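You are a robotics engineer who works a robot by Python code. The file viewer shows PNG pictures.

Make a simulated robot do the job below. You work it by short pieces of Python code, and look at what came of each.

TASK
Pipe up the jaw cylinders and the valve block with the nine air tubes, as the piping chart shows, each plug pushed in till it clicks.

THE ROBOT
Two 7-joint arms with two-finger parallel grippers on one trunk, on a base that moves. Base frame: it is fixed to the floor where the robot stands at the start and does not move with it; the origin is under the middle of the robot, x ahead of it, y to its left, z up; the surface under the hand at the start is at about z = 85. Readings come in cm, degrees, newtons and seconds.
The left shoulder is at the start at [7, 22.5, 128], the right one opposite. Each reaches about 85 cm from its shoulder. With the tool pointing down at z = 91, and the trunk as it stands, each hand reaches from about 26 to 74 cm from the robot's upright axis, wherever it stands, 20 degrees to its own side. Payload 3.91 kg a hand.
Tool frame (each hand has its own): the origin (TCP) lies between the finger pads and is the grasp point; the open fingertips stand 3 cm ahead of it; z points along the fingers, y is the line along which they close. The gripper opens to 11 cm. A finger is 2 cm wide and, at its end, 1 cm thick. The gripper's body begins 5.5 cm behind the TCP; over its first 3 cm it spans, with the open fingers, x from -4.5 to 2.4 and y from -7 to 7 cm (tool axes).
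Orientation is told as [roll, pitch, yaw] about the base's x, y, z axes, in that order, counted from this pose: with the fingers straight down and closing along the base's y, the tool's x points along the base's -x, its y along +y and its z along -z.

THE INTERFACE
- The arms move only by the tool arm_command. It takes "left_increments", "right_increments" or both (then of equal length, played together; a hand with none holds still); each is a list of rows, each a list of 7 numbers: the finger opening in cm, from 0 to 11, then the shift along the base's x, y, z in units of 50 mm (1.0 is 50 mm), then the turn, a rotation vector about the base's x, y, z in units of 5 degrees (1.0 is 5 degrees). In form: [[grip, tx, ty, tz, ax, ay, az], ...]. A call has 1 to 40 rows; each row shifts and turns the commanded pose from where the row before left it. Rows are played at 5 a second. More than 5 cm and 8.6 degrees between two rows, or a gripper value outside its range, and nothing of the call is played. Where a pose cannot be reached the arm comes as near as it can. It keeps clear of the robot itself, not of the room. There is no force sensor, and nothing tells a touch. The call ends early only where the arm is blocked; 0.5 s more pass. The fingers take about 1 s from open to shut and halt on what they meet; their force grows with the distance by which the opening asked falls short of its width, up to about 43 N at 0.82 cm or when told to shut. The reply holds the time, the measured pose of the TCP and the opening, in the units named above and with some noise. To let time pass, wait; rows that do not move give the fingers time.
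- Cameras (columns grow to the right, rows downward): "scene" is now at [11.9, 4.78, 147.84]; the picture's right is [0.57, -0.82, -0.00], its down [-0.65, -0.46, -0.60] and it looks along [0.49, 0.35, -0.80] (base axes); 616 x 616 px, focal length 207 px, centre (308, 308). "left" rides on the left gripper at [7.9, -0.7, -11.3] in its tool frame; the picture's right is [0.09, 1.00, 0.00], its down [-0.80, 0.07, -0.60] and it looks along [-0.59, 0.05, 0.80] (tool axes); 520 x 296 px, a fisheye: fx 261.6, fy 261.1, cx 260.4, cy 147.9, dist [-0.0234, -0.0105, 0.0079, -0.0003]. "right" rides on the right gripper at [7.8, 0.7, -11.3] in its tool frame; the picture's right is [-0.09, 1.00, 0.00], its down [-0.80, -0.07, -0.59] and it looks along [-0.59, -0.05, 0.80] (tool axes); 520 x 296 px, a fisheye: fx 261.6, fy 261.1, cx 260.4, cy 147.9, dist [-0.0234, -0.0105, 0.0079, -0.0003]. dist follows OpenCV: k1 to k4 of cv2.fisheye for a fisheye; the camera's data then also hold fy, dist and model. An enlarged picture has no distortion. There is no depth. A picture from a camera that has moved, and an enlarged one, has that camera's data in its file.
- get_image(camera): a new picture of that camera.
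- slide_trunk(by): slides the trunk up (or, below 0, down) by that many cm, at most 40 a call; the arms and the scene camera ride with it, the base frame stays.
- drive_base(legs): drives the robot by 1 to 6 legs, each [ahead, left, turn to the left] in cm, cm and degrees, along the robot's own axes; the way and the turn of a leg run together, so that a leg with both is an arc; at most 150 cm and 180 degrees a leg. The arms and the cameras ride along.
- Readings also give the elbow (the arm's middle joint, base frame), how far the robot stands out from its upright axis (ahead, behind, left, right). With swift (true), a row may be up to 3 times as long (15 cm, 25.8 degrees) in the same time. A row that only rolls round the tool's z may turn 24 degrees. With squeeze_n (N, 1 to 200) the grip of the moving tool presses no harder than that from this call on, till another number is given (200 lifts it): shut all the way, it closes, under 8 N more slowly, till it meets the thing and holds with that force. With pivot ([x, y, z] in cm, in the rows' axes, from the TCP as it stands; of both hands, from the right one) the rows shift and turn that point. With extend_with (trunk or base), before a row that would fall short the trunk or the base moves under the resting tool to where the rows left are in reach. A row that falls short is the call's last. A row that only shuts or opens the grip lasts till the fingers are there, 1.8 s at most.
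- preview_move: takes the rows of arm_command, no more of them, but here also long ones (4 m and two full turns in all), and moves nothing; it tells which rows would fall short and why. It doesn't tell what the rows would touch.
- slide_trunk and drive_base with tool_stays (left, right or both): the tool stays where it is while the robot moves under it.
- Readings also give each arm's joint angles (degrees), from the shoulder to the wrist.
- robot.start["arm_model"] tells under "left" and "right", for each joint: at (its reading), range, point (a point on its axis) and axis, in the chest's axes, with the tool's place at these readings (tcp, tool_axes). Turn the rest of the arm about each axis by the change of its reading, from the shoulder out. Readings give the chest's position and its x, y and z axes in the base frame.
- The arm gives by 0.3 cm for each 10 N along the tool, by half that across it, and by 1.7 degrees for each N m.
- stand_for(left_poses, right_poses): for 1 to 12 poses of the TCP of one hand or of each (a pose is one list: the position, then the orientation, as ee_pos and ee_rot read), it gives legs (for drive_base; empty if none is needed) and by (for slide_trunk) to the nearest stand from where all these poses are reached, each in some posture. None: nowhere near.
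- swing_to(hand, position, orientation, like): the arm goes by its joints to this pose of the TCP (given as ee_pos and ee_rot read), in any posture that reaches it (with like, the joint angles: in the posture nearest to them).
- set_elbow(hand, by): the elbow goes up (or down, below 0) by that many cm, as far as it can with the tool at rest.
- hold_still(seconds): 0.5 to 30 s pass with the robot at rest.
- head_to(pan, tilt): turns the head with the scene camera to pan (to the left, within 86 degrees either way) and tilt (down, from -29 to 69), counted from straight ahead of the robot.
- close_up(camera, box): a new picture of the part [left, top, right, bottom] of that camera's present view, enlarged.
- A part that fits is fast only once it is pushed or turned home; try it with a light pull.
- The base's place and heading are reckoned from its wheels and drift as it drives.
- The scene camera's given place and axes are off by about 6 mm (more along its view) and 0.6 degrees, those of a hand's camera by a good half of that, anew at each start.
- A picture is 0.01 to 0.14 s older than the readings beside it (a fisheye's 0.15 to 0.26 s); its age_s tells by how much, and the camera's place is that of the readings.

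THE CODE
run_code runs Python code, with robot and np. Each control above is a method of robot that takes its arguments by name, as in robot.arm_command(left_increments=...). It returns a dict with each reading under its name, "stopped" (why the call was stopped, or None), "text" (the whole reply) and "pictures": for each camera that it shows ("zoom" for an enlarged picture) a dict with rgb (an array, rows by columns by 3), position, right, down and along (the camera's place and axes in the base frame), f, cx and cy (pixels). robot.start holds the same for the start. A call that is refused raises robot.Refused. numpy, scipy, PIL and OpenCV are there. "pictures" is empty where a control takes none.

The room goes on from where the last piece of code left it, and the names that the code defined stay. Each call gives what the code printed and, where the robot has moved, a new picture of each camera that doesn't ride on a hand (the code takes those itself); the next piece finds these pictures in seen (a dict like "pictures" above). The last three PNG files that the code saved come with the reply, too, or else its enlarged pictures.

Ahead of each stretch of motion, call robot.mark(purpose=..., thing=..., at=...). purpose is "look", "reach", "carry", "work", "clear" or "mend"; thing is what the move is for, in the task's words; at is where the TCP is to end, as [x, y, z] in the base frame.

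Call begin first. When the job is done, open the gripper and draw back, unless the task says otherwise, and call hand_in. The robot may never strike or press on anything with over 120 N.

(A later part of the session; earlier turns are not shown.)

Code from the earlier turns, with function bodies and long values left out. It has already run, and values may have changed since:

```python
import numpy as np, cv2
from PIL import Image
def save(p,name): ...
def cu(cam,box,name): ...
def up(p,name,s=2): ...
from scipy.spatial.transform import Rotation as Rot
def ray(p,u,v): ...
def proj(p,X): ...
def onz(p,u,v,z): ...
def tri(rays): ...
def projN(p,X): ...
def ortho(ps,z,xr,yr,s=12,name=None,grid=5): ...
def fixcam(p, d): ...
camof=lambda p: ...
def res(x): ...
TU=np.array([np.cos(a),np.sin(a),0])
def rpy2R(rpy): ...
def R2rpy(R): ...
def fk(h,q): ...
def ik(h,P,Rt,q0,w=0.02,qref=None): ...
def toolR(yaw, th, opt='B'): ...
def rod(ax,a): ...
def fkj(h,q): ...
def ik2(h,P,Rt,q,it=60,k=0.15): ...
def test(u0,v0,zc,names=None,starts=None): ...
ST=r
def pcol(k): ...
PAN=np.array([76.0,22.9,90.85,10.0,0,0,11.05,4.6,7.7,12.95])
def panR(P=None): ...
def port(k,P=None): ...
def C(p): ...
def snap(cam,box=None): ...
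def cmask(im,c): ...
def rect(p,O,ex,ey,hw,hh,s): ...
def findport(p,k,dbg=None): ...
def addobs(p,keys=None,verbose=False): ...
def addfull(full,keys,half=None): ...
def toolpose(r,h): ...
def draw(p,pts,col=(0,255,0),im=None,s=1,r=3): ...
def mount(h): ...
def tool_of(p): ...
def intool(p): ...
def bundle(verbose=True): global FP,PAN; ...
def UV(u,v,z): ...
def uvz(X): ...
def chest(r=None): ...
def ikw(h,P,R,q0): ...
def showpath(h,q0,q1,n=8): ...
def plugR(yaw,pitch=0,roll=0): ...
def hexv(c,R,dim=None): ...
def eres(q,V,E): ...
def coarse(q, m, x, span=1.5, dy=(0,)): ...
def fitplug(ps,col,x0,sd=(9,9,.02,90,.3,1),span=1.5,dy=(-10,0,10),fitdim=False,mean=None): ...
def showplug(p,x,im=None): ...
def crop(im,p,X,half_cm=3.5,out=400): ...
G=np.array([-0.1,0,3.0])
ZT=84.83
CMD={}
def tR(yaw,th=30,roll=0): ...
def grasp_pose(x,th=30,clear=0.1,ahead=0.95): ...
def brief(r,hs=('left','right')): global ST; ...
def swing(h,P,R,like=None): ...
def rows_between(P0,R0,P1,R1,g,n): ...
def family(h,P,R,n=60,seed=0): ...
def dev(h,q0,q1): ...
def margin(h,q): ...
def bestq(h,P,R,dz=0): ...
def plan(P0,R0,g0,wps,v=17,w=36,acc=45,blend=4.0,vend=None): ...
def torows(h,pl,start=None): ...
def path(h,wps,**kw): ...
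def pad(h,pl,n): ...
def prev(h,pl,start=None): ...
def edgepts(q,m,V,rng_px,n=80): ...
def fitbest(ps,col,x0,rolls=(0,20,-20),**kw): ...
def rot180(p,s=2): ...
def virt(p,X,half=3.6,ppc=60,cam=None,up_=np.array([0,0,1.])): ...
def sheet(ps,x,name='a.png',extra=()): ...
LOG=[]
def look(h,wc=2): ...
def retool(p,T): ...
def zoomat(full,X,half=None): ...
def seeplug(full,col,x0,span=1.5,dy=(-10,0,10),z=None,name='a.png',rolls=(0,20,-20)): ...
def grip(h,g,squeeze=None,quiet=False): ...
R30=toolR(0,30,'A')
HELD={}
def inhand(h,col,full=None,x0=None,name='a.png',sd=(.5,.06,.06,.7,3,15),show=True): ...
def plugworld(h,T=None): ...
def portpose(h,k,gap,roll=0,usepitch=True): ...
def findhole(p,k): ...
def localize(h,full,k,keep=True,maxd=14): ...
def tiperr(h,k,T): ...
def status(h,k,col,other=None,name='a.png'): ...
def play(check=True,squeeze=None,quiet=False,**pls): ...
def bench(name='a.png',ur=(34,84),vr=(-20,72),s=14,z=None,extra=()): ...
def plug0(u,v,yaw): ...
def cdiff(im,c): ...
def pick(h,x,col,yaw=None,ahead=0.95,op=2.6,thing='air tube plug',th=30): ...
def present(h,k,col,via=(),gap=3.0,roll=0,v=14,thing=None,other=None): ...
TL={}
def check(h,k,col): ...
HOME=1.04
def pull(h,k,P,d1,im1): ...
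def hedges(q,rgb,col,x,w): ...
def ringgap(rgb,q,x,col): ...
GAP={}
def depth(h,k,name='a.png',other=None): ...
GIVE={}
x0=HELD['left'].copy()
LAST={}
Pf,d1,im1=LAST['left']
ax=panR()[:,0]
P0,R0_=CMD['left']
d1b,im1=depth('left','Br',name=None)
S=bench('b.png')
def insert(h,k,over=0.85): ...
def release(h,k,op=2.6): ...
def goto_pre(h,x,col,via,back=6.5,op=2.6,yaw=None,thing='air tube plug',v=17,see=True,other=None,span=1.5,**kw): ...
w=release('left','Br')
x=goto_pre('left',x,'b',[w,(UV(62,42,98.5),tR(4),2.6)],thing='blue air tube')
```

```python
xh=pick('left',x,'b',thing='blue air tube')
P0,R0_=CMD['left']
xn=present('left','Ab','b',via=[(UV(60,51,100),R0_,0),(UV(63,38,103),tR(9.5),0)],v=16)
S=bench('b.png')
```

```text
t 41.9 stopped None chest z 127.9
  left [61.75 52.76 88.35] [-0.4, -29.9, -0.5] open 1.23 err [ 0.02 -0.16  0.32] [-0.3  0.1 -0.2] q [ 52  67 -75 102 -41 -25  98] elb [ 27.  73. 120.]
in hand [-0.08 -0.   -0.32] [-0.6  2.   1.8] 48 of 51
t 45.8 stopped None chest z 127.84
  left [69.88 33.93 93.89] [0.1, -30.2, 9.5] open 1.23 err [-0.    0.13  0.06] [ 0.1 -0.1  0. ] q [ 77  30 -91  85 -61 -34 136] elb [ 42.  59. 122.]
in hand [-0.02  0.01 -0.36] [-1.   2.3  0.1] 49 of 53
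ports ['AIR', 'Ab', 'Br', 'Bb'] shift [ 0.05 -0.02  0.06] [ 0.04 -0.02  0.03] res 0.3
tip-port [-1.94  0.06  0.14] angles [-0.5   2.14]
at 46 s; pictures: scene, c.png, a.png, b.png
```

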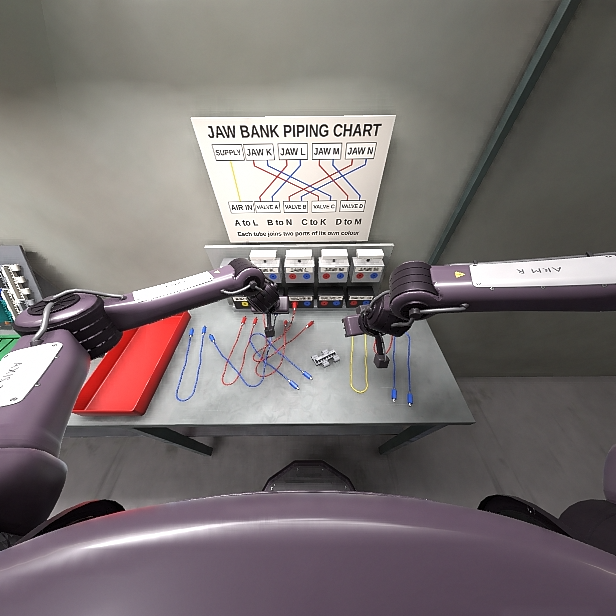

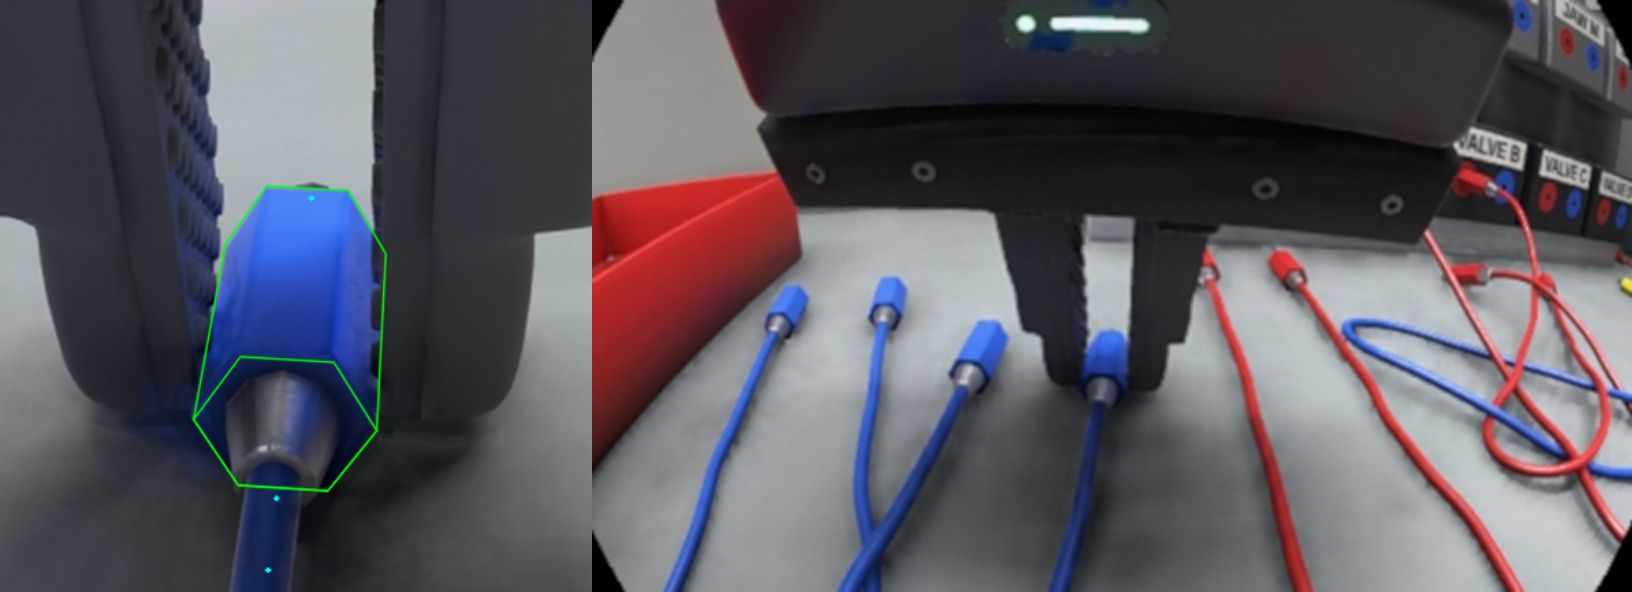

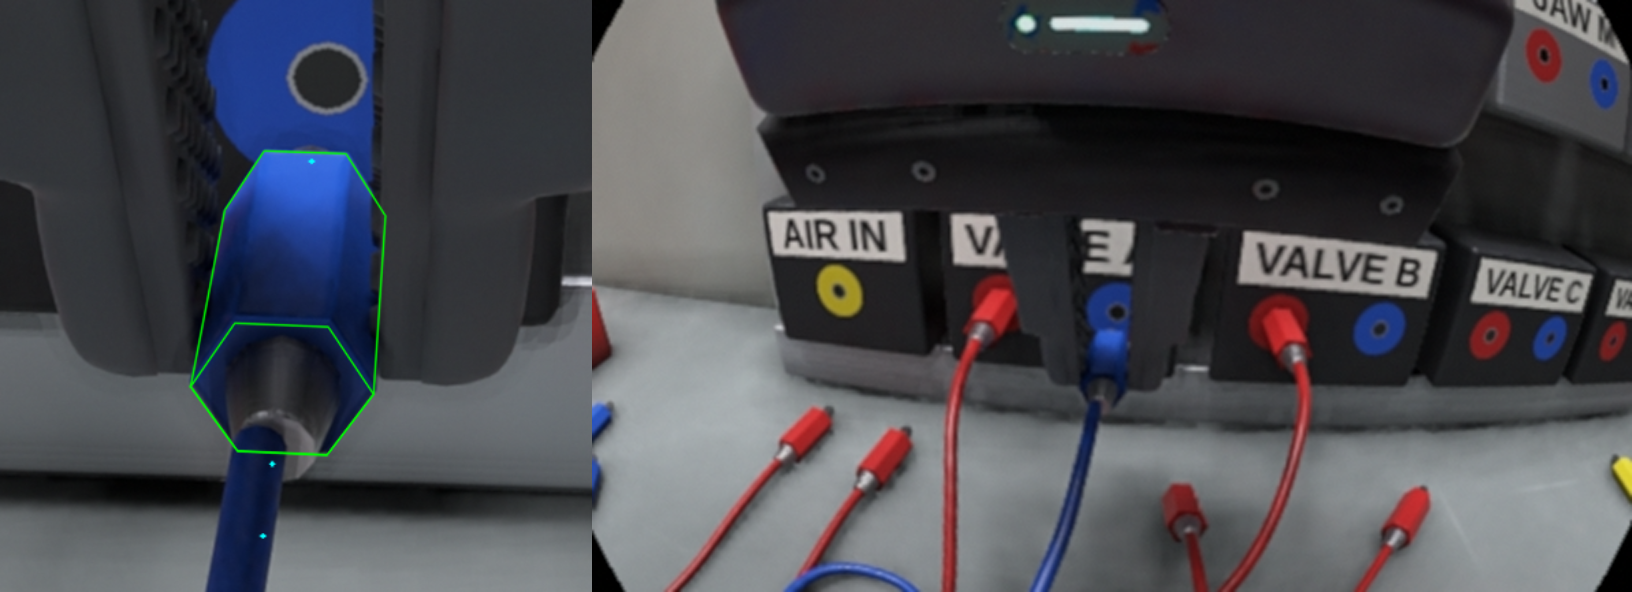

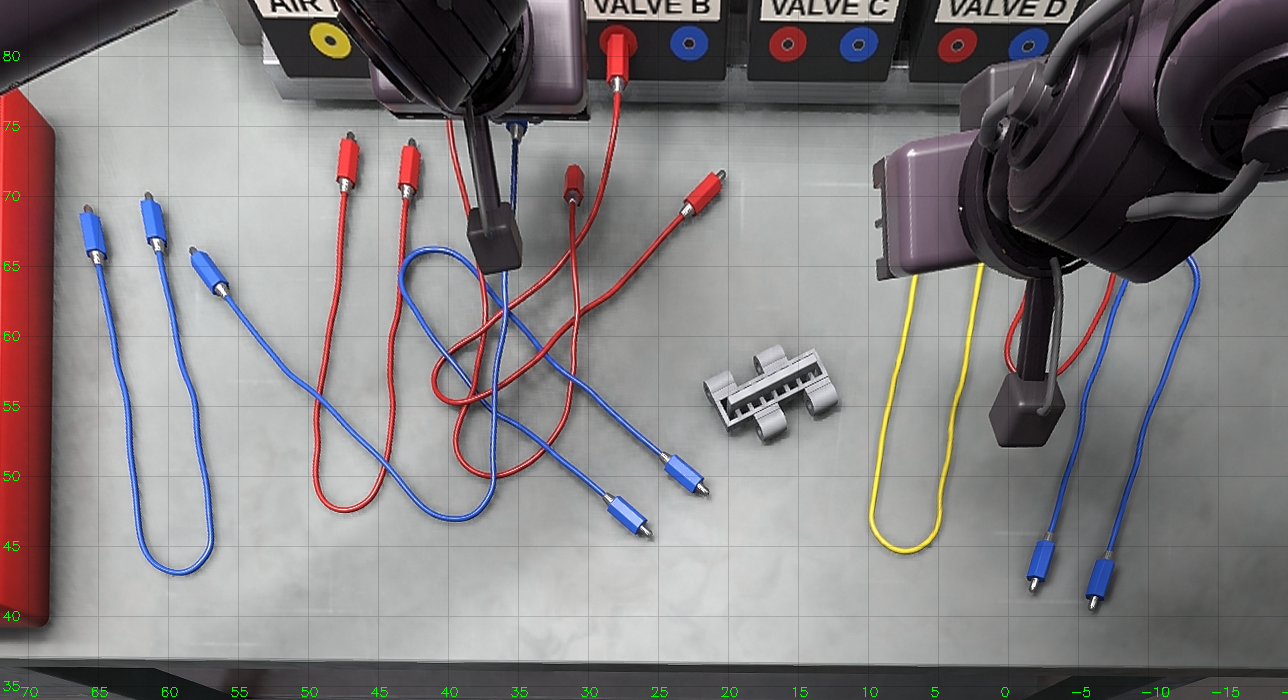

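```python
def side(h,o,k,name='b.png'):
    fo=look(o);To,_=localize(o,fo,k,keep=False,maxd=40);c,Rp=plugworld(h,TL[h]);z=retool(zoomat(fo,c+1.5*TU,30),To);vr=virt(z,c+1.5*TU,3.2,110)
    e=Rot.from_matrix(Rp).as_euler('ZYX',degrees=True);im=showplug(vr,np.r_[c,e[0],-e[1],e[2]])
    for X in (c+Rp[:,0]*2.3,port(k)):a=proj(vr,X);cv2.circle(im,(int(a[0]),int(a[1])),4,(0,255,0),1)
    Image.fromarray(cv2.convertScaleAbs(im,alpha=1.6)).save(name)
side('left','right','Ab')
for l in LOG[-14:]:print(l)
```

```text
ports ['AIR', 'Ab', 'Br', 'Bb', 'Cb', 'Db'] shift [-0.04  0.02 -0.03] [-0.07  0.04 -0.13] res 1.6
('left', array([ 0.35, -0.06, -0.29]), array([0.01, 0.02, 0.04]))
('right', array([ 0.13,  0.02, -0.03]), array([-0.02,  0.07,  0.16]))
('left', array([ 0.35, -0.06, -0.29]), array([0.01, 0.02, 0.04]))
('left', array([ 0.06, -0.06, -0.04]), array([ 0.01, -0.06, -0.23]))
('left', array([-0.02,  0.02,  0.03]), array([ 0.08, -0.05, -0.11]))
('left', array([-0.13,  0.02, -0.13]), array([ 0.06, -0.01, -0.28]))
('left', array([-0.13,  0.02, -0.14]), array([ 0.06, -0.01, -0.3 ]))
('left', array([-0.52, -0.06, -0.25]), array([0.13, 0.04, 0.  ]))
('left', array([-0.84, -0.11, -0.12]), array([ 0.08, -0.02,  0.25]))
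('left', array([ 0.24, -0.07, -0.22]), array([0.05, 0.07, 0.12]))
('left', array([ 0.09, -0.11, -0.04]), array([ 0.08, -0.02, -0.01]))
('left', array([ 0.06, -0.06,  0.27]), array([ 0.07,  0.21, -0.1 ]))
('left', array([ 0.01,  0.18, -0.02]), array([ 0.04,  0.09, -0.16]))
('right', array([ 0.  , -0.04,  0.02]), array([ 0.22, -0.07,  0.16]))
at 46 s; pictures: b.png
```

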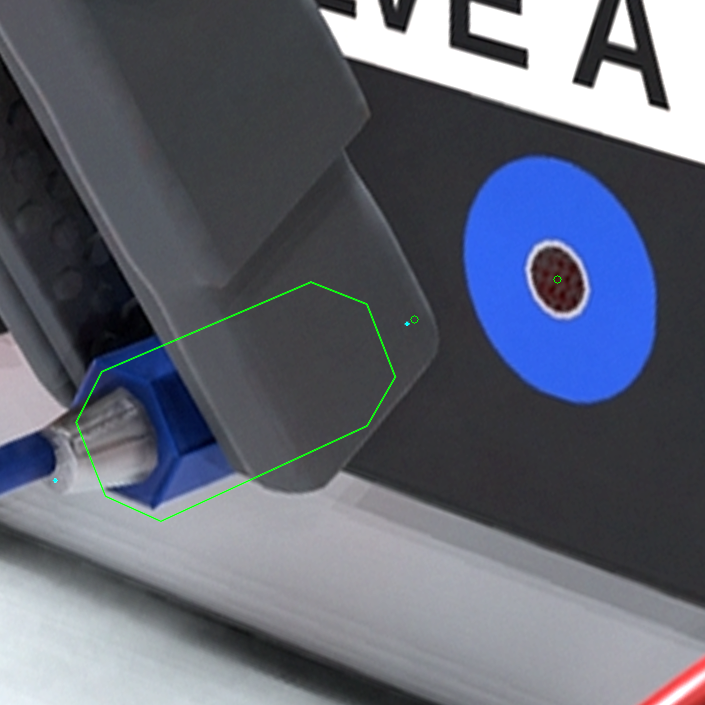

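```python
HELD['left'][2]+=.03
ok=insert('left','Ab')
```

```text
ports ['AIR', 'Ar', 'Br', 'Bb'] shift [-0.16  0.07  0.05] [ 0.03  0.01 -0.01] res 0.4
tip-port [ 1.14  0.01 -0.05] angles [-0.49  1.37] give [ 0.65 -0.07 -0.05] ring gap px, slip px (np.float64(50.4), np.float64(2.1))
ports ['AIR', 'Ar', 'Br', 'Bb'] shift [ 0.04  0.04 -0.02] [ 0.01 -0.    0.02] res 0.3
tip-port [ 1.23  0.02 -0.03] angles [-0.16  2.66] give [-0.42 -0.06  0.01] ring gap px, slip px (np.float64(48.4), np.float64(2.1))
HOLDS
at 48 s; pictures: scene, a.png
```

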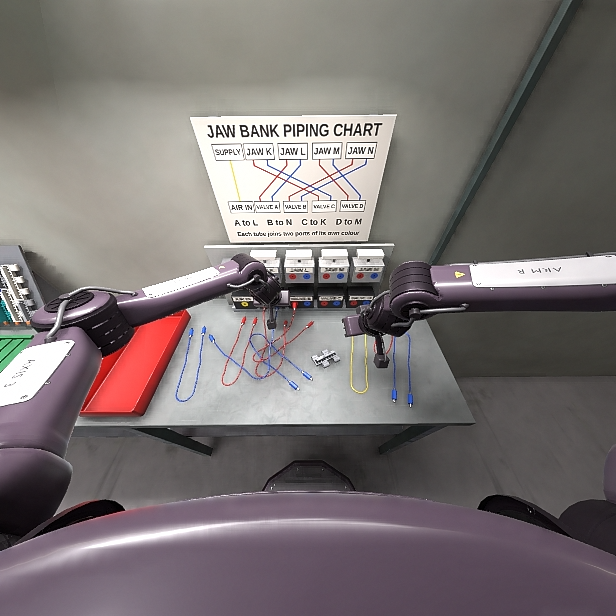

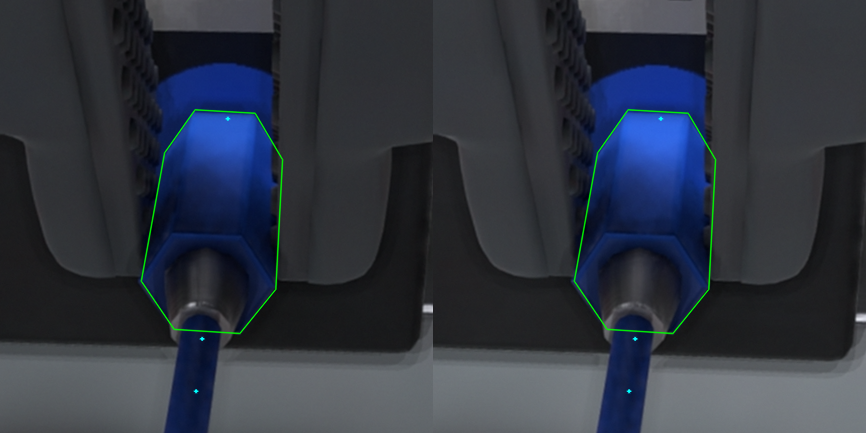

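```python
Lf=look('left',wc=.3);Tl,_=localize('left',Lf,'Ab',keep=False);retool(Lf,Tl)
Rf=look('right');Tr,_=localize('right',Rf,'Br',keep=False,maxd=40);retool(Rf,Tr)
def seat(full,k,half=2.6):
    X=port(k)-1.3*panR()[:,0];v_=virt(zoomat(full,X,{'scene':16}.get(full['cam'],30 if np.linalg.norm(X-full['position'])>25 else 46)),X,half,80);return v_
ims=[]
for f,k in((Lf,'Ar'),(Lf,'Br'),(Rf,'Br')):
    v_=seat(f,k);x=np.r_[port(k)-1.3*panR()[:,0],PAN[3],0,0];im=cv2.convertScaleAbs(v_['rgb'],alpha=1.5)
    V=hexv(x[:3],plugR(*x[3:]))
    for P in V:a=proj(v_,P);cv2.circle(im,(int(a[0]*16),int(a[1]*16)),24,(0,255,0),-1,cv2.LINE_AA,4)
    ims.append(im)
Image.fromarray(np.hstack(ims)).save('a.png')
print(depth('left','Ab',name=None)[0])
```

```text
ports ['AIR', 'Ar', 'Br', 'Bb'] shift [ 0.04  0.04 -0.02] [ 0.01 -0.    0.02] res 0.3
ports ['AIR', 'Bb', 'Cb', 'Db'] shift [ 0.05  0.02 -0.09] [-0.04  0.04 -0.1 ] res 0.3
ports ['AIR', 'Ar', 'Br', 'Bb'] shift [ 0.04  0.04 -0.02] [ 0.01 -0.    0.02] res 0.3
tip-port [ 1.23  0.02 -0.03] angles [-0.16  2.66] give [-0.42 -0.06  0.01] ring gap px, slip px (np.float64(48.4), np.float64(2.1))
[ 1.23  0.02 -0.03]
at 48 s; pictures: a.png
```

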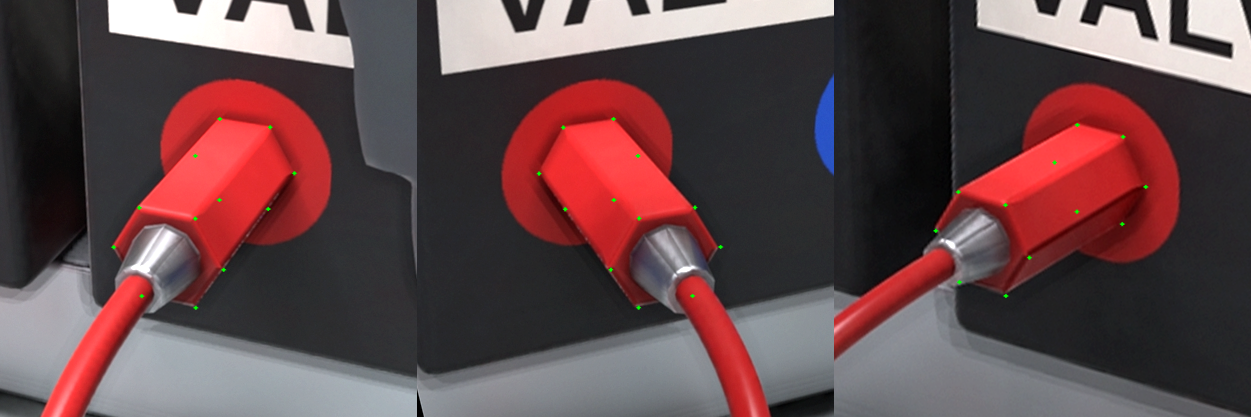

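```python
S=snap('scene');X=UV(69.3,30.7,86.6)
vs=[virt(zoomat(f,X,hh),X,4.5,50) for f,hh in((Lf,70),(Rf,44),(S,20))]
Image.fromarray(np.hstack([v_['rgb'] for v_ in vs])).save('a.png')
```

```text
at 48 s; pictures: a.png
```

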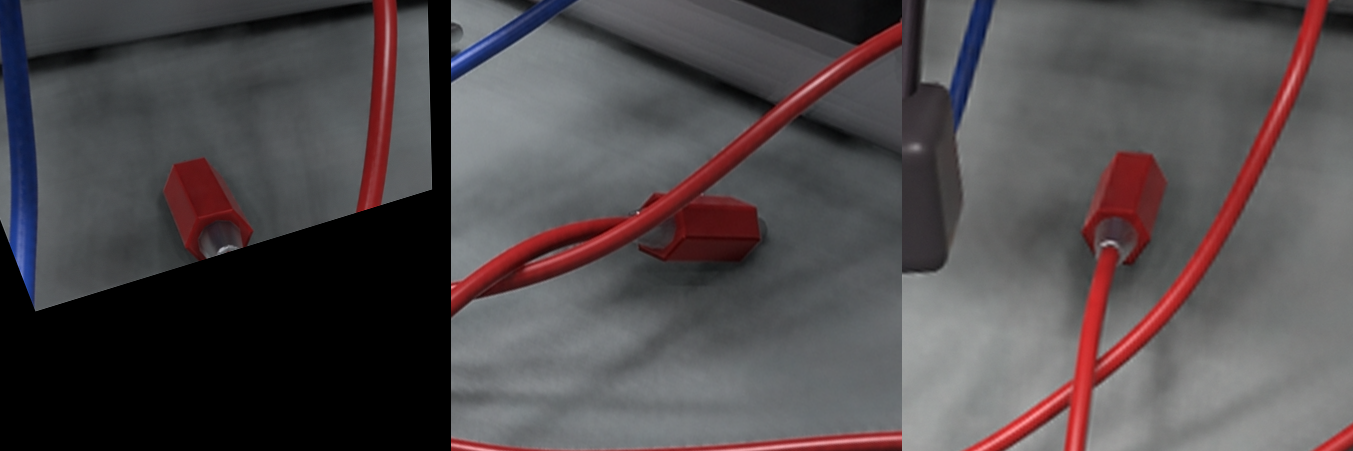

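```python
c,e=tri([ray(vs[0],205,207),ray(vs[1],708-451,228),ray(vs[2],1126-902,207)]);print(uvz(c),e)
best=None
for pt in(-15,-25):
    x,n,e=fitbest(vs,'r',[*c,10,pt,0],rolls=(0,15,-15),sd=(2,2,2,30,30,40),span=0);print(uvz(x[:3]),x[3:6],n,e)
    if best is None or e<best[0]:best=(e,x)
x3=best[1];sheet(vs,x3)
for nm,(a,b) in {'Br tube at crossing':((1098-902,372),(530-451,268))}.items():print(nm,*tri([ray(vs[2],*a),ray(vs[1],*b)]))
```

```text
[70.34 30.87 85.95] [0.01, 0.09, 0.08]
[70.16 30.91 86.08] [ 10.73 -24.76  -2.02] [64, 56, 67] 0.006
[70.16 30.91 86.08] [ 10.72 -24.76  -2.08] [64, 56, 67] 0.006
Br tube at crossing [58.82 41.35 87.52] [0.07, 0.07]
at 48 s; pictures: a.png
```

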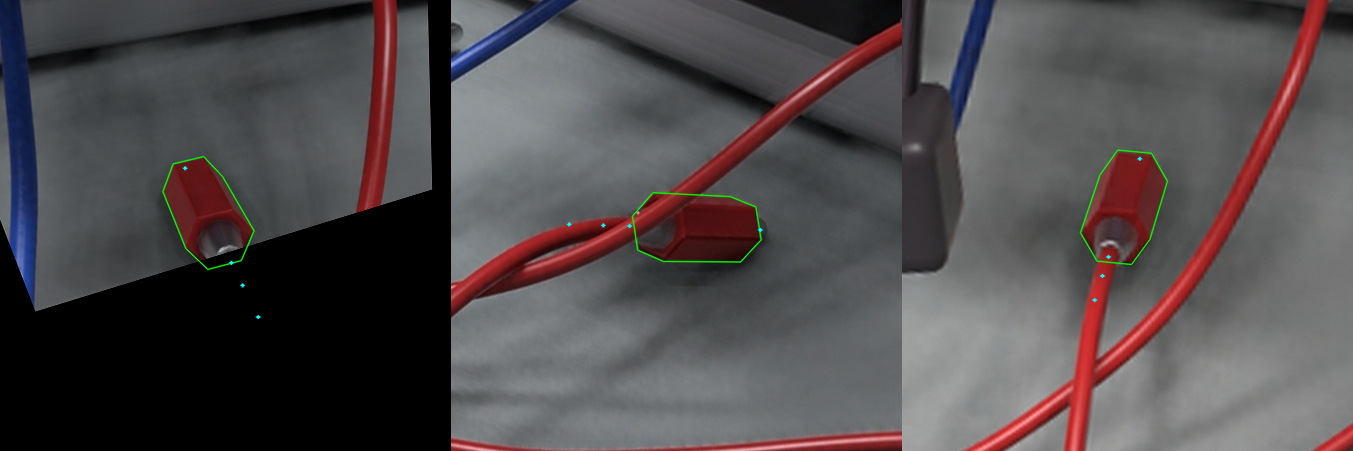

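```python
def held_from(h,x,T=None):
    t,R=T or CMD[h];A=R@R30.T;e=Rot.from_matrix(A.T@plugR(*x[3:6])).as_euler('ZYX',degrees=True)
    return np.r_[A.T@(x[:3]-t),e[0],-e[1],e[2]]
R=tR(x3[3],10);Pg=x3[:3]-R@[-.35,0,2.5]
w=release('left','Ab',2.2)
robot.mark(purpose='reach',thing='first red air tube, free plug',at=Pg.tolist())
r=play(left=path('left',[(CMD['left'][0]-3.5*w[1][:,2],w[1],2.2),(Pg-9*R[:,2],R,2.2),(Pg-6*R[:,2],R,2.2)],v=12))
Lf=look('left');Rf=look('right');Tr,_=localize('right',Rf,'Br',keep=False,maxd=40);retool(Rf,Tr)
vs=[virt(zoomat(f,x3[:3],hh),x3[:3],4.5,50) for f,hh in((Lf,70),(Rf,44))]
x,n,e=fitbest(vs[:1],'r',x3,rolls=(0,),sd=(2,2,.03,30,2,40),span=.6,dy=(0,));print(uvz(x[:3]),x[3:6],n,e);sheet(vs,x,extra=[rot180(Lf)])
v_=seat(Rf,'Ab');im=cv2.convertScaleAbs(v_['rgb'],alpha=1.5)
for P in hexv(port('Ab')-1.3*panR()[:,0],plugR(PAN[3])):a=proj(v_,P);cv2.circle(im,(int(a[0]*16),int(a[1]*16)),24,(0,255,0),-1,cv2.LINE_AA,4)
Image.fromarray(im).save('b.png')
```

```text
t 51.1 stopped None chest z 127.66
  left [68.42 30.98 94.35] [0.1, -9.9, 10.6] open 2.25 err [ 0.08  0.1  -0.04] [ 0.1  0.1 -0.1] q [ 84  16 -94  66 -76 -11 140] elb [ 45.  53. 125.]
ports ['AIR', 'Bb', 'Cb', 'Db'] shift [-0.01 -0.01  0.  ] [-0.04  0.   -0.02] res 0.4
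[70.04 30.89 86.08] [ 10.66 -25.69  -3.88] [67] 0.011
at 51 s; pictures: scene, b.png
```

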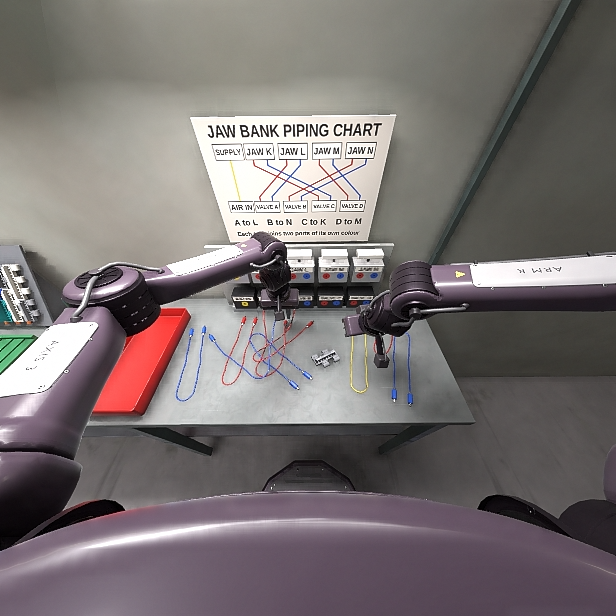

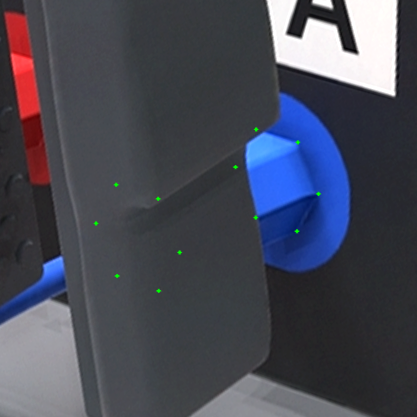

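View /workdir/runs/start0/a.png

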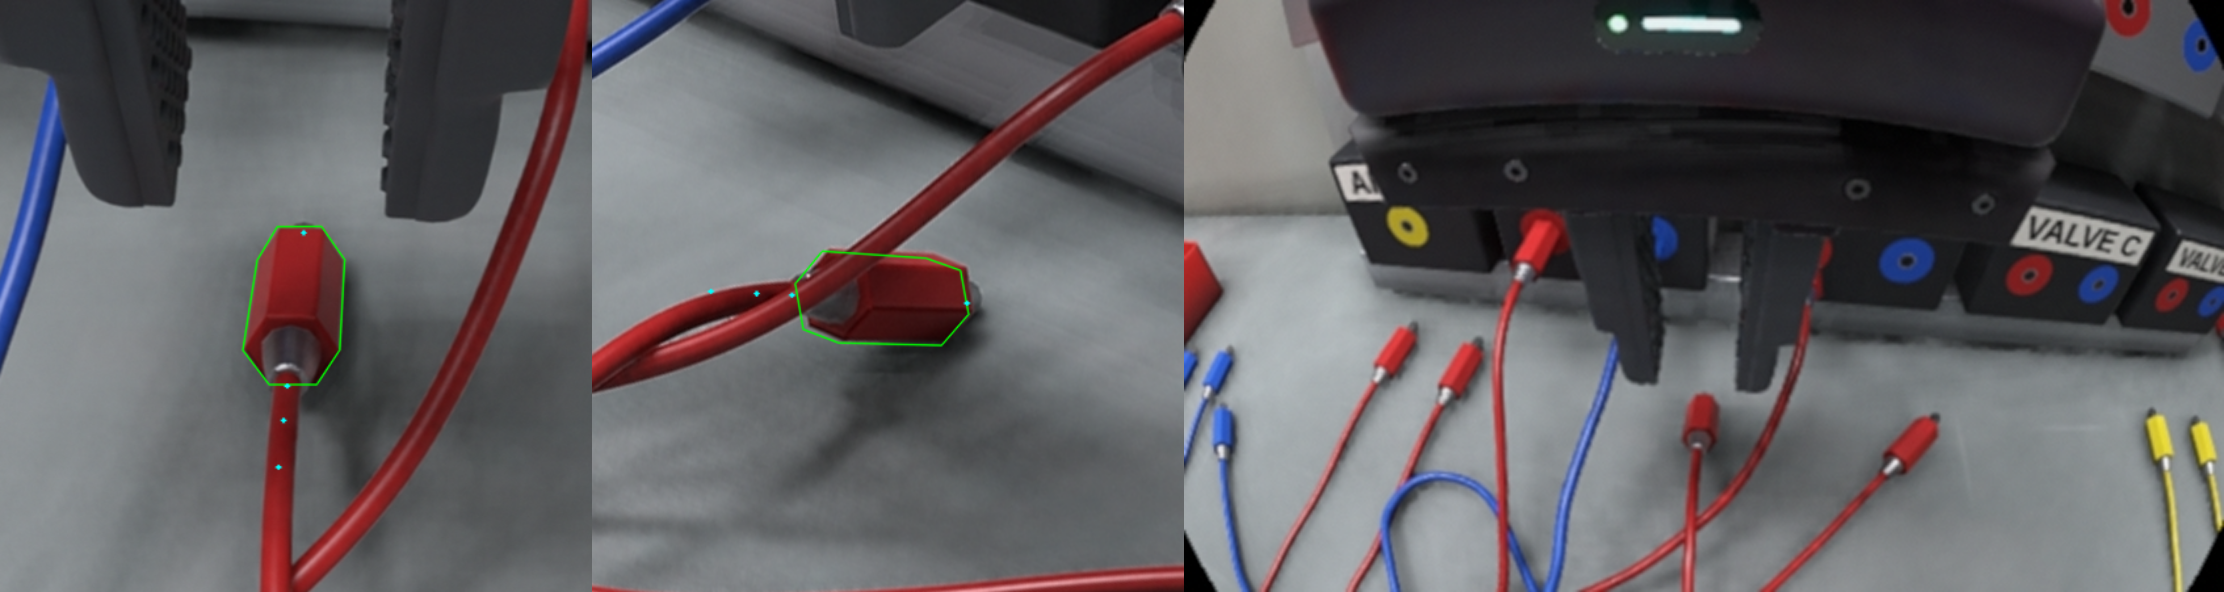

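```python
x3[:3]=(x3[:3]+x[:3])/2;Pg=x3[:3]-R@[-.35,0,2.5]
robot.mark(purpose='reach',thing='first red air tube, free plug',at=Pg.tolist())
r=play(left=path('left',[(Pg-3*R[:,2],R,2.1),(Pg,R,2.1)],v=7,vend=(3,.6)))
Lf=look('left');v_=virt(zoomat(Lf,x3[:3],60),x3[:3],3.6,60)
x,n,e=fitbest([v_],'r',x3,rolls=(0,),sd=(2,2,.05,30,3,40),span=.6,dy=(0,));print(uvz(x[:3]),x[3:6],n,e);sheet([v_],x,'b.png')
x0=held_from('left',x,Lf['tool']);print(x0[:3]-R30@G,x0[3:])
if np.linalg.norm(x[:3]-x3[:3])<.45:
    r=grip('left',0);x0[1]=0;x0[3]=0;xh=inhand('left','r',x0=x0,name='c.png')
```

```text
t 52.7 stopped None chest z 127.65
  left [69.36 30.94 88.44] [0.2, -10.1, 10.7] open 2.12 err [ 0.04  0.05 -0.04] [ 0.2 -0.1  0. ] q [ 78  13 -96  58 -69 -12 135] elb [ 45.  51. 121.]
[70.32 30.78 86.07] [ 14.01 -20.39  -0.19] [68] 0.008
[ 0.11 -0.18  0.63] [ 3.01 -0.53 -1.47]
t 53.4 stopped None chest z 127.65
  left [69.34 30.9  88.45] [0.3, -10.0, 10.7] open 1.22 err [ 0.02  0.01 -0.03] [0.3 0.1 0. ] q [ 78  13 -96  58 -69 -12 135] elb [ 45.  51. 121.]
in hand [0.54 0.01 0.44] [-0.9  1.6  0.2] 48 of 50
at 53 s; pictures: scene, b.png, c.png
```

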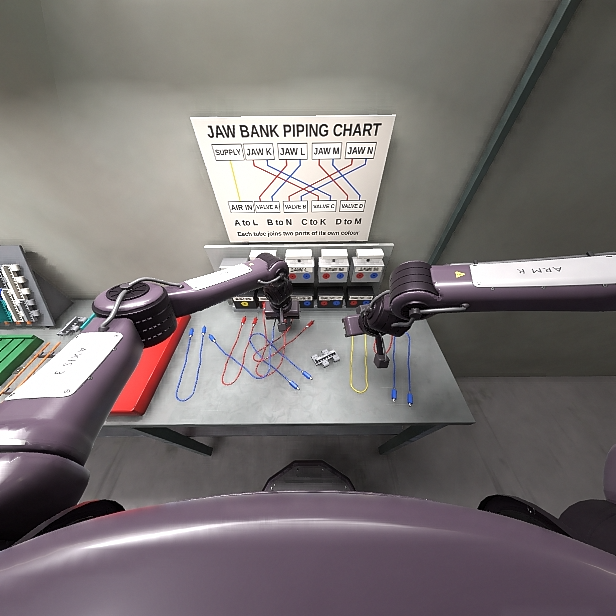

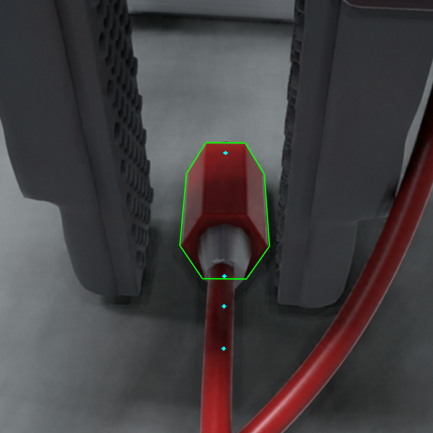

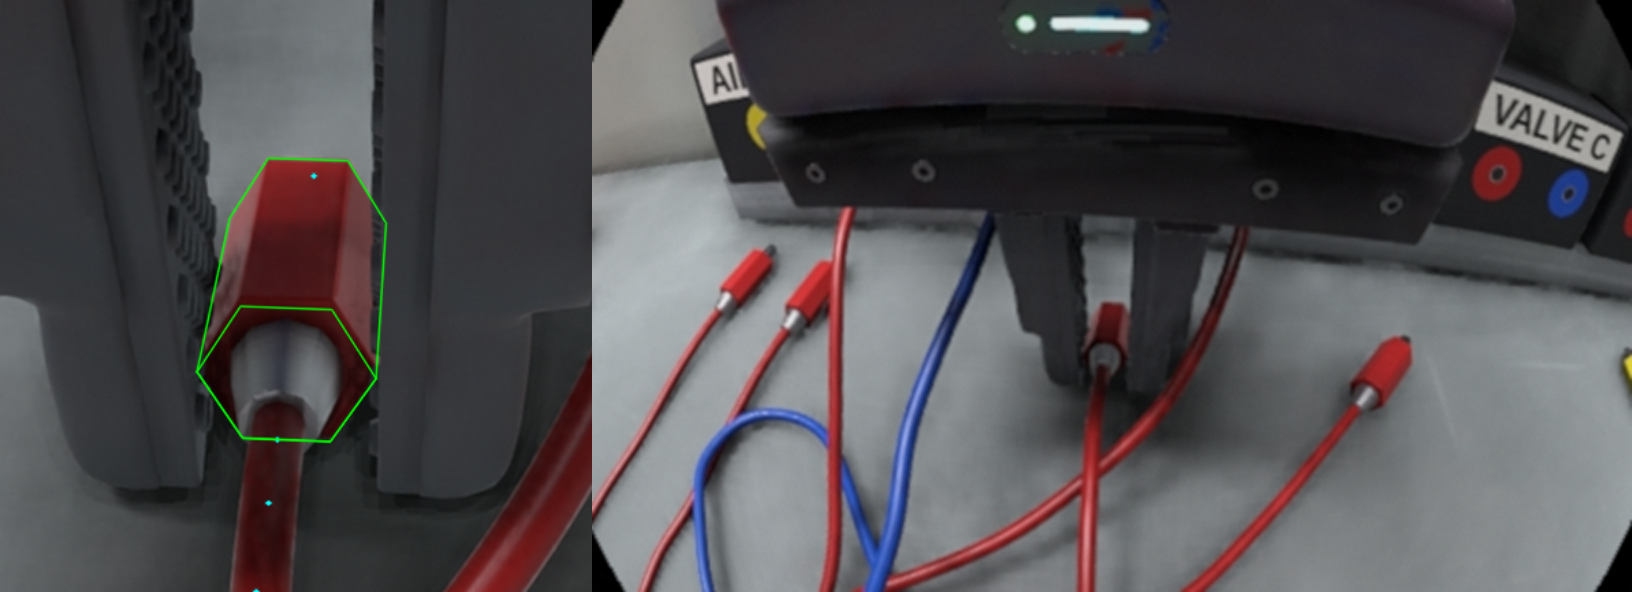

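```python
HOME=1.18
P0,R0_=CMD['left']
xn=present('left','Lr','r',via=[(P0+[0,0,6]-1*TU,tR(10.7,18),0),(UV(63.5,29,103),tR(9.5,30),0)],v=13)
side('left','right','Lr','c.png');S=bench('b.png')
```

```text
t 56.0 stopped None chest z 127.96
  left [ 69.43  27.51 106.07] [0.0, -30.2, 9.6] open 1.22 err [0.24 0.12 0.01] [ 0.  -0.1  0.1] q [ 98  20 -97  86 -74 -20 155] elb [ 44.  54. 132.]
in hand [0.49 0.01 0.47] [-0.5 -0.3 -1.1] 43 of 51
ports ['Br', 'Bb', 'Kr', 'Kb', 'Lr', 'Lb', 'Mr'] shift [0.07 0.04 0.  ] [ 0.11 -0.02  0.07] res 0.9
tip-port [-1.82  0.1   0.04] angles [-0.78  1.8 ]
ports ['AIR', 'Ar', 'Ab', 'Br', 'Bb', 'Cb', 'Db', 'SUP'] shift [-0.03  0.01 -0.02] [-0.08 -0.   -0.02] res 1.2
at 56 s; pictures: scene, a.png, c.png, b.png
```

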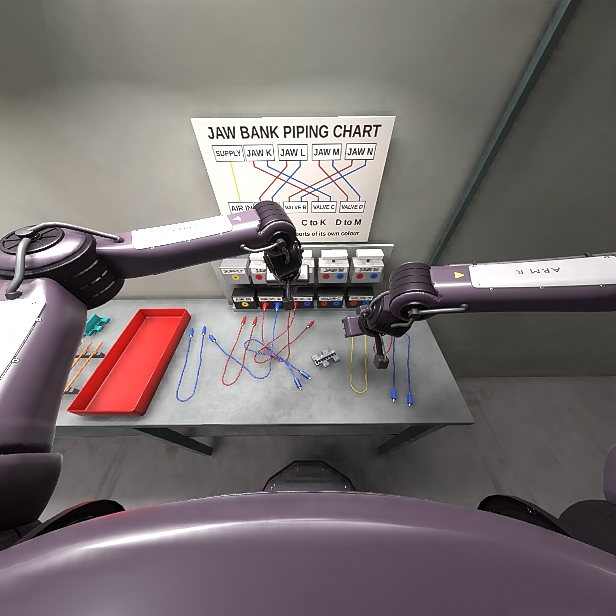

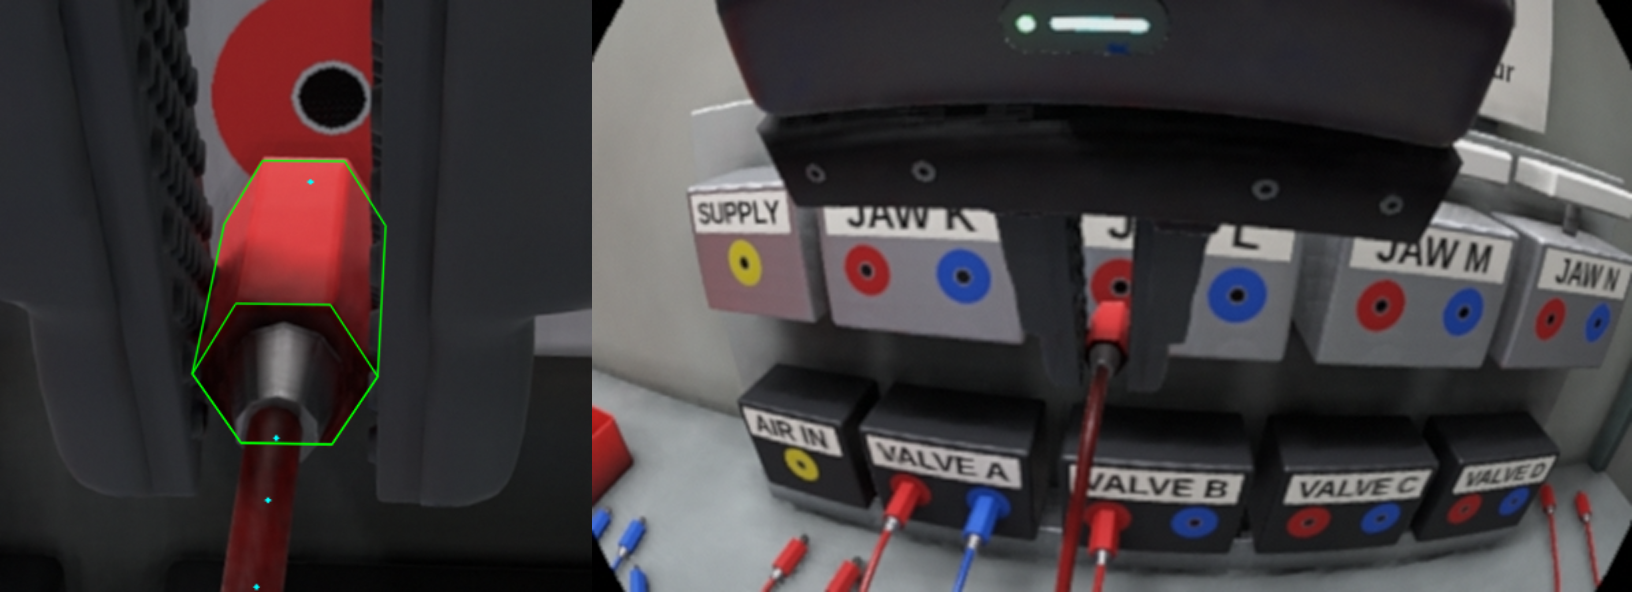

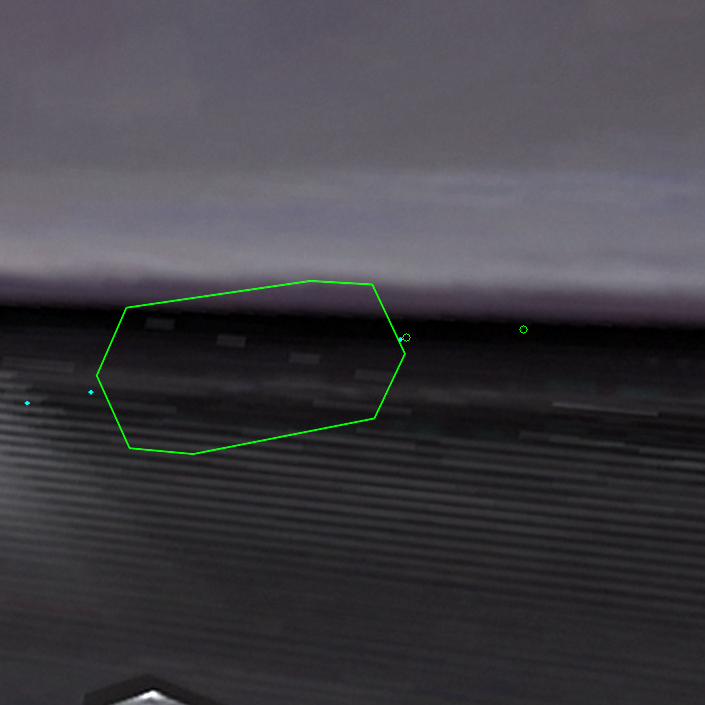

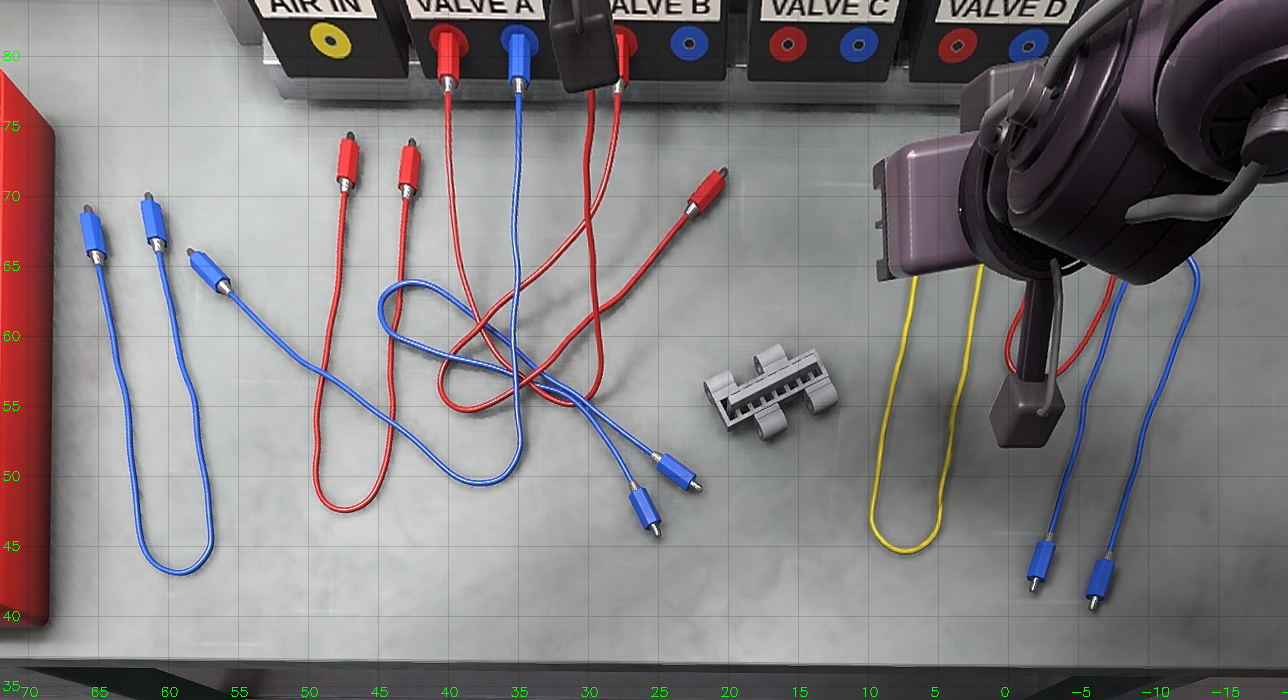

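```python
ok=insert('left','Lr',over=.78)
```

```text
ports ['Bb', 'Kr', 'Kb', 'Lb', 'Mr'] shift [-0.18  0.05  0.03] [ 0.01 -0.04  0.03] res 0.3
tip-port [ 1.23  0.01 -0.08] angles [-0.7   1.21] give [ 0.53 -0.12  0.07] ring gap px, slip px (np.float64(48.0), np.float64(-0.4))
ports ['Bb', 'Kr', 'Kb', 'Lb', 'Mr'] shift [ 0.05 -0.02 -0.02] [-0.   -0.01  0.02] res 0.3
tip-port [ 1.26  0.01 -0.06] angles [-0.56  2.2 ] give [-0.49 -0.11  0.13] ring gap px, slip px (np.float64(48.5), np.float64(0.4))
HOLDS
at 59 s; pictures: scene, a.png
```

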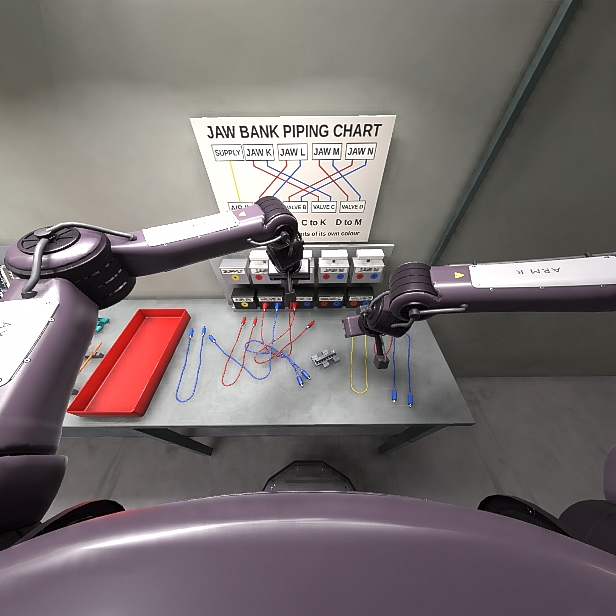

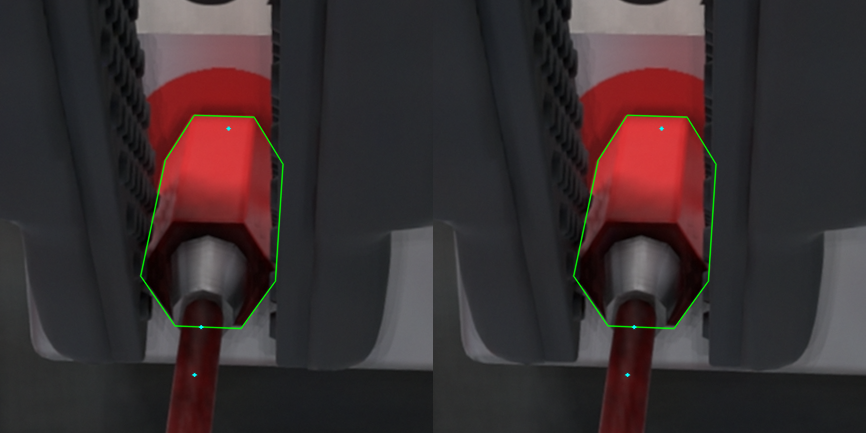

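```python
Rf=look('right');Tr,_=localize('right',Rf,'Cb',keep=False,maxd=40);retool(Rf,Tr);S=snap('scene')
X=UV(79,-6,88)
va=virt(zoomat(Rf,X,90),X,12,30);vb=virt(zoomat(S,X,45),X,12,30)
Image.fromarray(np.hstack([cv2.convertScaleAbs(va['rgb'],alpha=1.4),vb['rgb']])).save('a.png')
x_r4l=seeplug(Rf,'r',plug0(81,-9.8,-15),name=None);x_r4r=seeplug(Rf,'r',plug0(79,-14,-15),name=None)
x_b4l=seeplug(S,'b',plug0(44,-2.3,175),name=None);x_b4r=seeplug(S,'b',plug0(42.7,-6.6,175),name=None)
```

```text
ports ['AIR', 'Ar', 'Ab', 'Br', 'Bb', 'Cb', 'Db', 'SUP', 'Kr'] shift [ 0.02  0.01 -0.09] [-0.1   0.06  0.02] res 1.0
plug [ 80.01 -10.41  85.44] [-16.88   0.07   0.11] [68] 0.007
plug [ 78.01 -14.37  85.44] [-16.75   0.09  -1.13] [67] 0.005
plug [43.9  -2.27 85.44] [173.22  -0.     1.42] [70] 0.005
plug [42.58 -6.46 85.44] [172.67  -0.    -1.46] [68] 0.007
at 59 s; pictures: a.png
```

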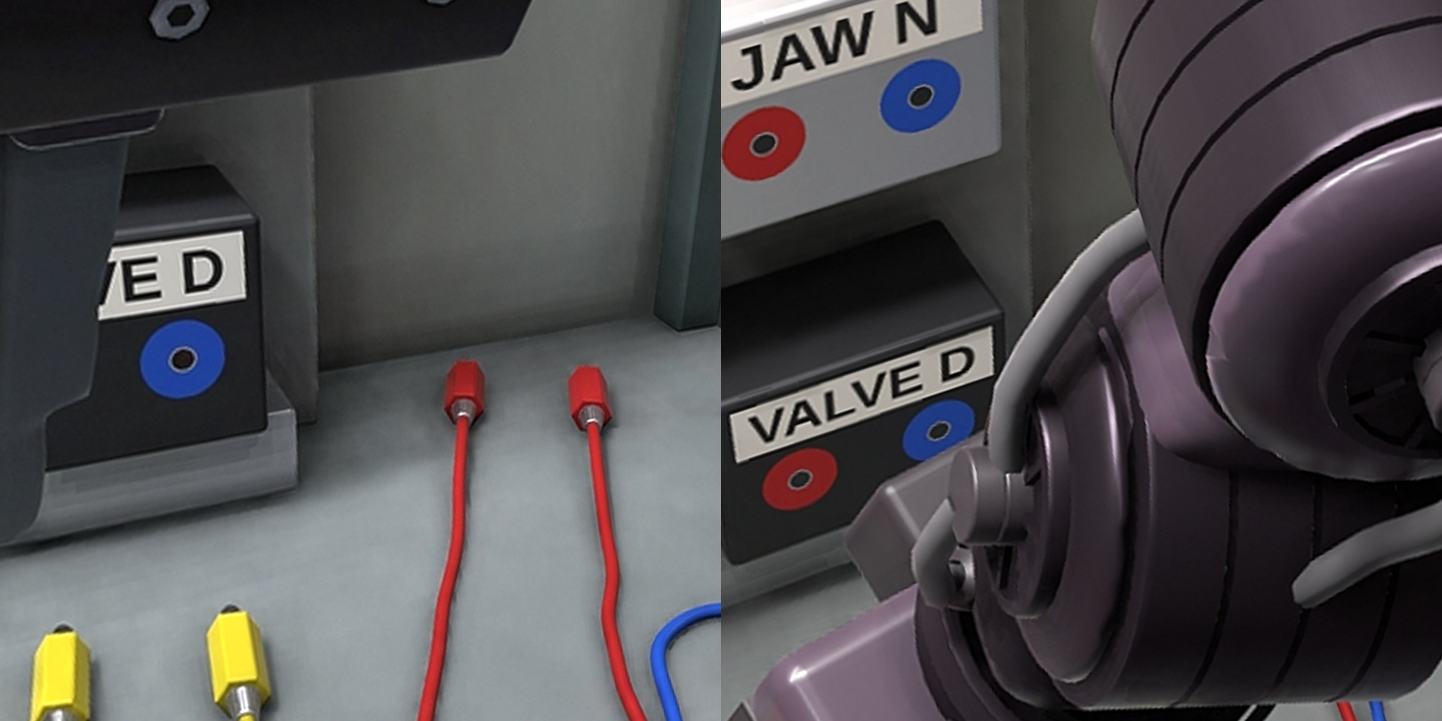

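```python
def onu(p,u,v,uu):
    o,d=ray(p,u,v);return o+d*(uu-o@TU)/(d@TU)
print('box D right edge',uvz(onu(va,267,428,75.6)),uvz(onu(va,259,218,75.6)))
print('foot corner',uvz(onz(va,297,488,ZT)),'plate corner',uvz(onz(va,316,421,ZT)),'wall/bench',uvz(onz(va,480,345,ZT)),'post',uvz(onz(va,680,331,ZT)),uvz(onz(va,654,316,ZT)))
print('box N right edge',uvz(onu(vb,1000-721,148,75.6)))
BODY=np.array([[x,y,z] for x in(-2.7,2.6) for y in(-6.2,6.2) for z in(-5.5,-11)]+[[-4.5,y,z] for y in(-2.2,2.2) for z in(-5.5,-9)])
def body(P,R):return np.array([uvz(P+R@b) for b in BODY])
for yw,th in((-16.9,30),(-8,30),(-12,40)):
    xx=x_r4l.copy();xx[3]=yw;P,R=grasp_pose(xx,th=th);print(yw,th,body(P,R).round(1).tolist())
Pg,R=grasp_pose(x_b4l)
pl=path('right',[(UV(52,-4,103),tR(95),2.6),(Pg-9*R[:,2],R,2.6),(Pg,R,2.6)]);print(prev('right',pl))
print(ST['right_joint angles'])
```

```text
box D right edge [75.6  -1.72 88.12] [75.6  -1.72 94.79]
foot corner [77.01 -3.05 84.83] plate corner [80.9  -5.05 84.83] wall/bench [ 84.3  -13.15  84.83] post [ 82.54 -21.33  84.83] [ 84.16 -21.14  84.83]
box N right edge [ 75.6   -1.66 101.11]
-16.9 30 [[75.4, -15.0, 94.1], [73.0, -13.8, 98.9], [81.0, -4.0, 94.1], [78.6, -2.7, 98.9], [71.3, -13.0, 91.5], [68.9, -11.7, 96.3], [76.9, -1.9, 91.5], [74.5, -0.7, 96.3], [78.6, -12.2, 95.0], [77.1, -11.4, 98.1], [80.6, -8.3, 95.0], [79.1, -7.5, 98.1]]
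-8 30 [[76.2, -15.7, 94.1], [73.6, -14.8, 98.9], [80.0, -3.9, 94.1], [77.4, -3.1, 98.9], [71.8, -14.3, 91.5], [69.2, -13.4, 96.3], [75.7, -2.5, 91.5], [73.0, -1.6, 96.3], [78.9, -12.4, 95.0], [77.2, -11.8, 98.1], [80.3, -8.2, 95.0], [78.6, -7.6, 98.1]]
-12 40 [[74.4, -14.8, 93.8], [71.1, -13.5, 98.0], [79.0, -3.3, 93.8], [75.7, -2.0, 98.0], [70.6, -13.3, 90.4], [67.3, -12.0, 94.6], [75.2, -1.8, 90.4], [72.0, -0.5, 94.6], [77.1, -11.6, 95.0], [75.1, -10.8, 97.7], [78.8, -7.6, 95.0], [76.7, -6.7, 97.7]]
('every row is in reach', 26)
[110.9, 45.3, -120.9, 123.9, -55.8, -23.8, 152.6]
at 59 s; pictures: scene
```

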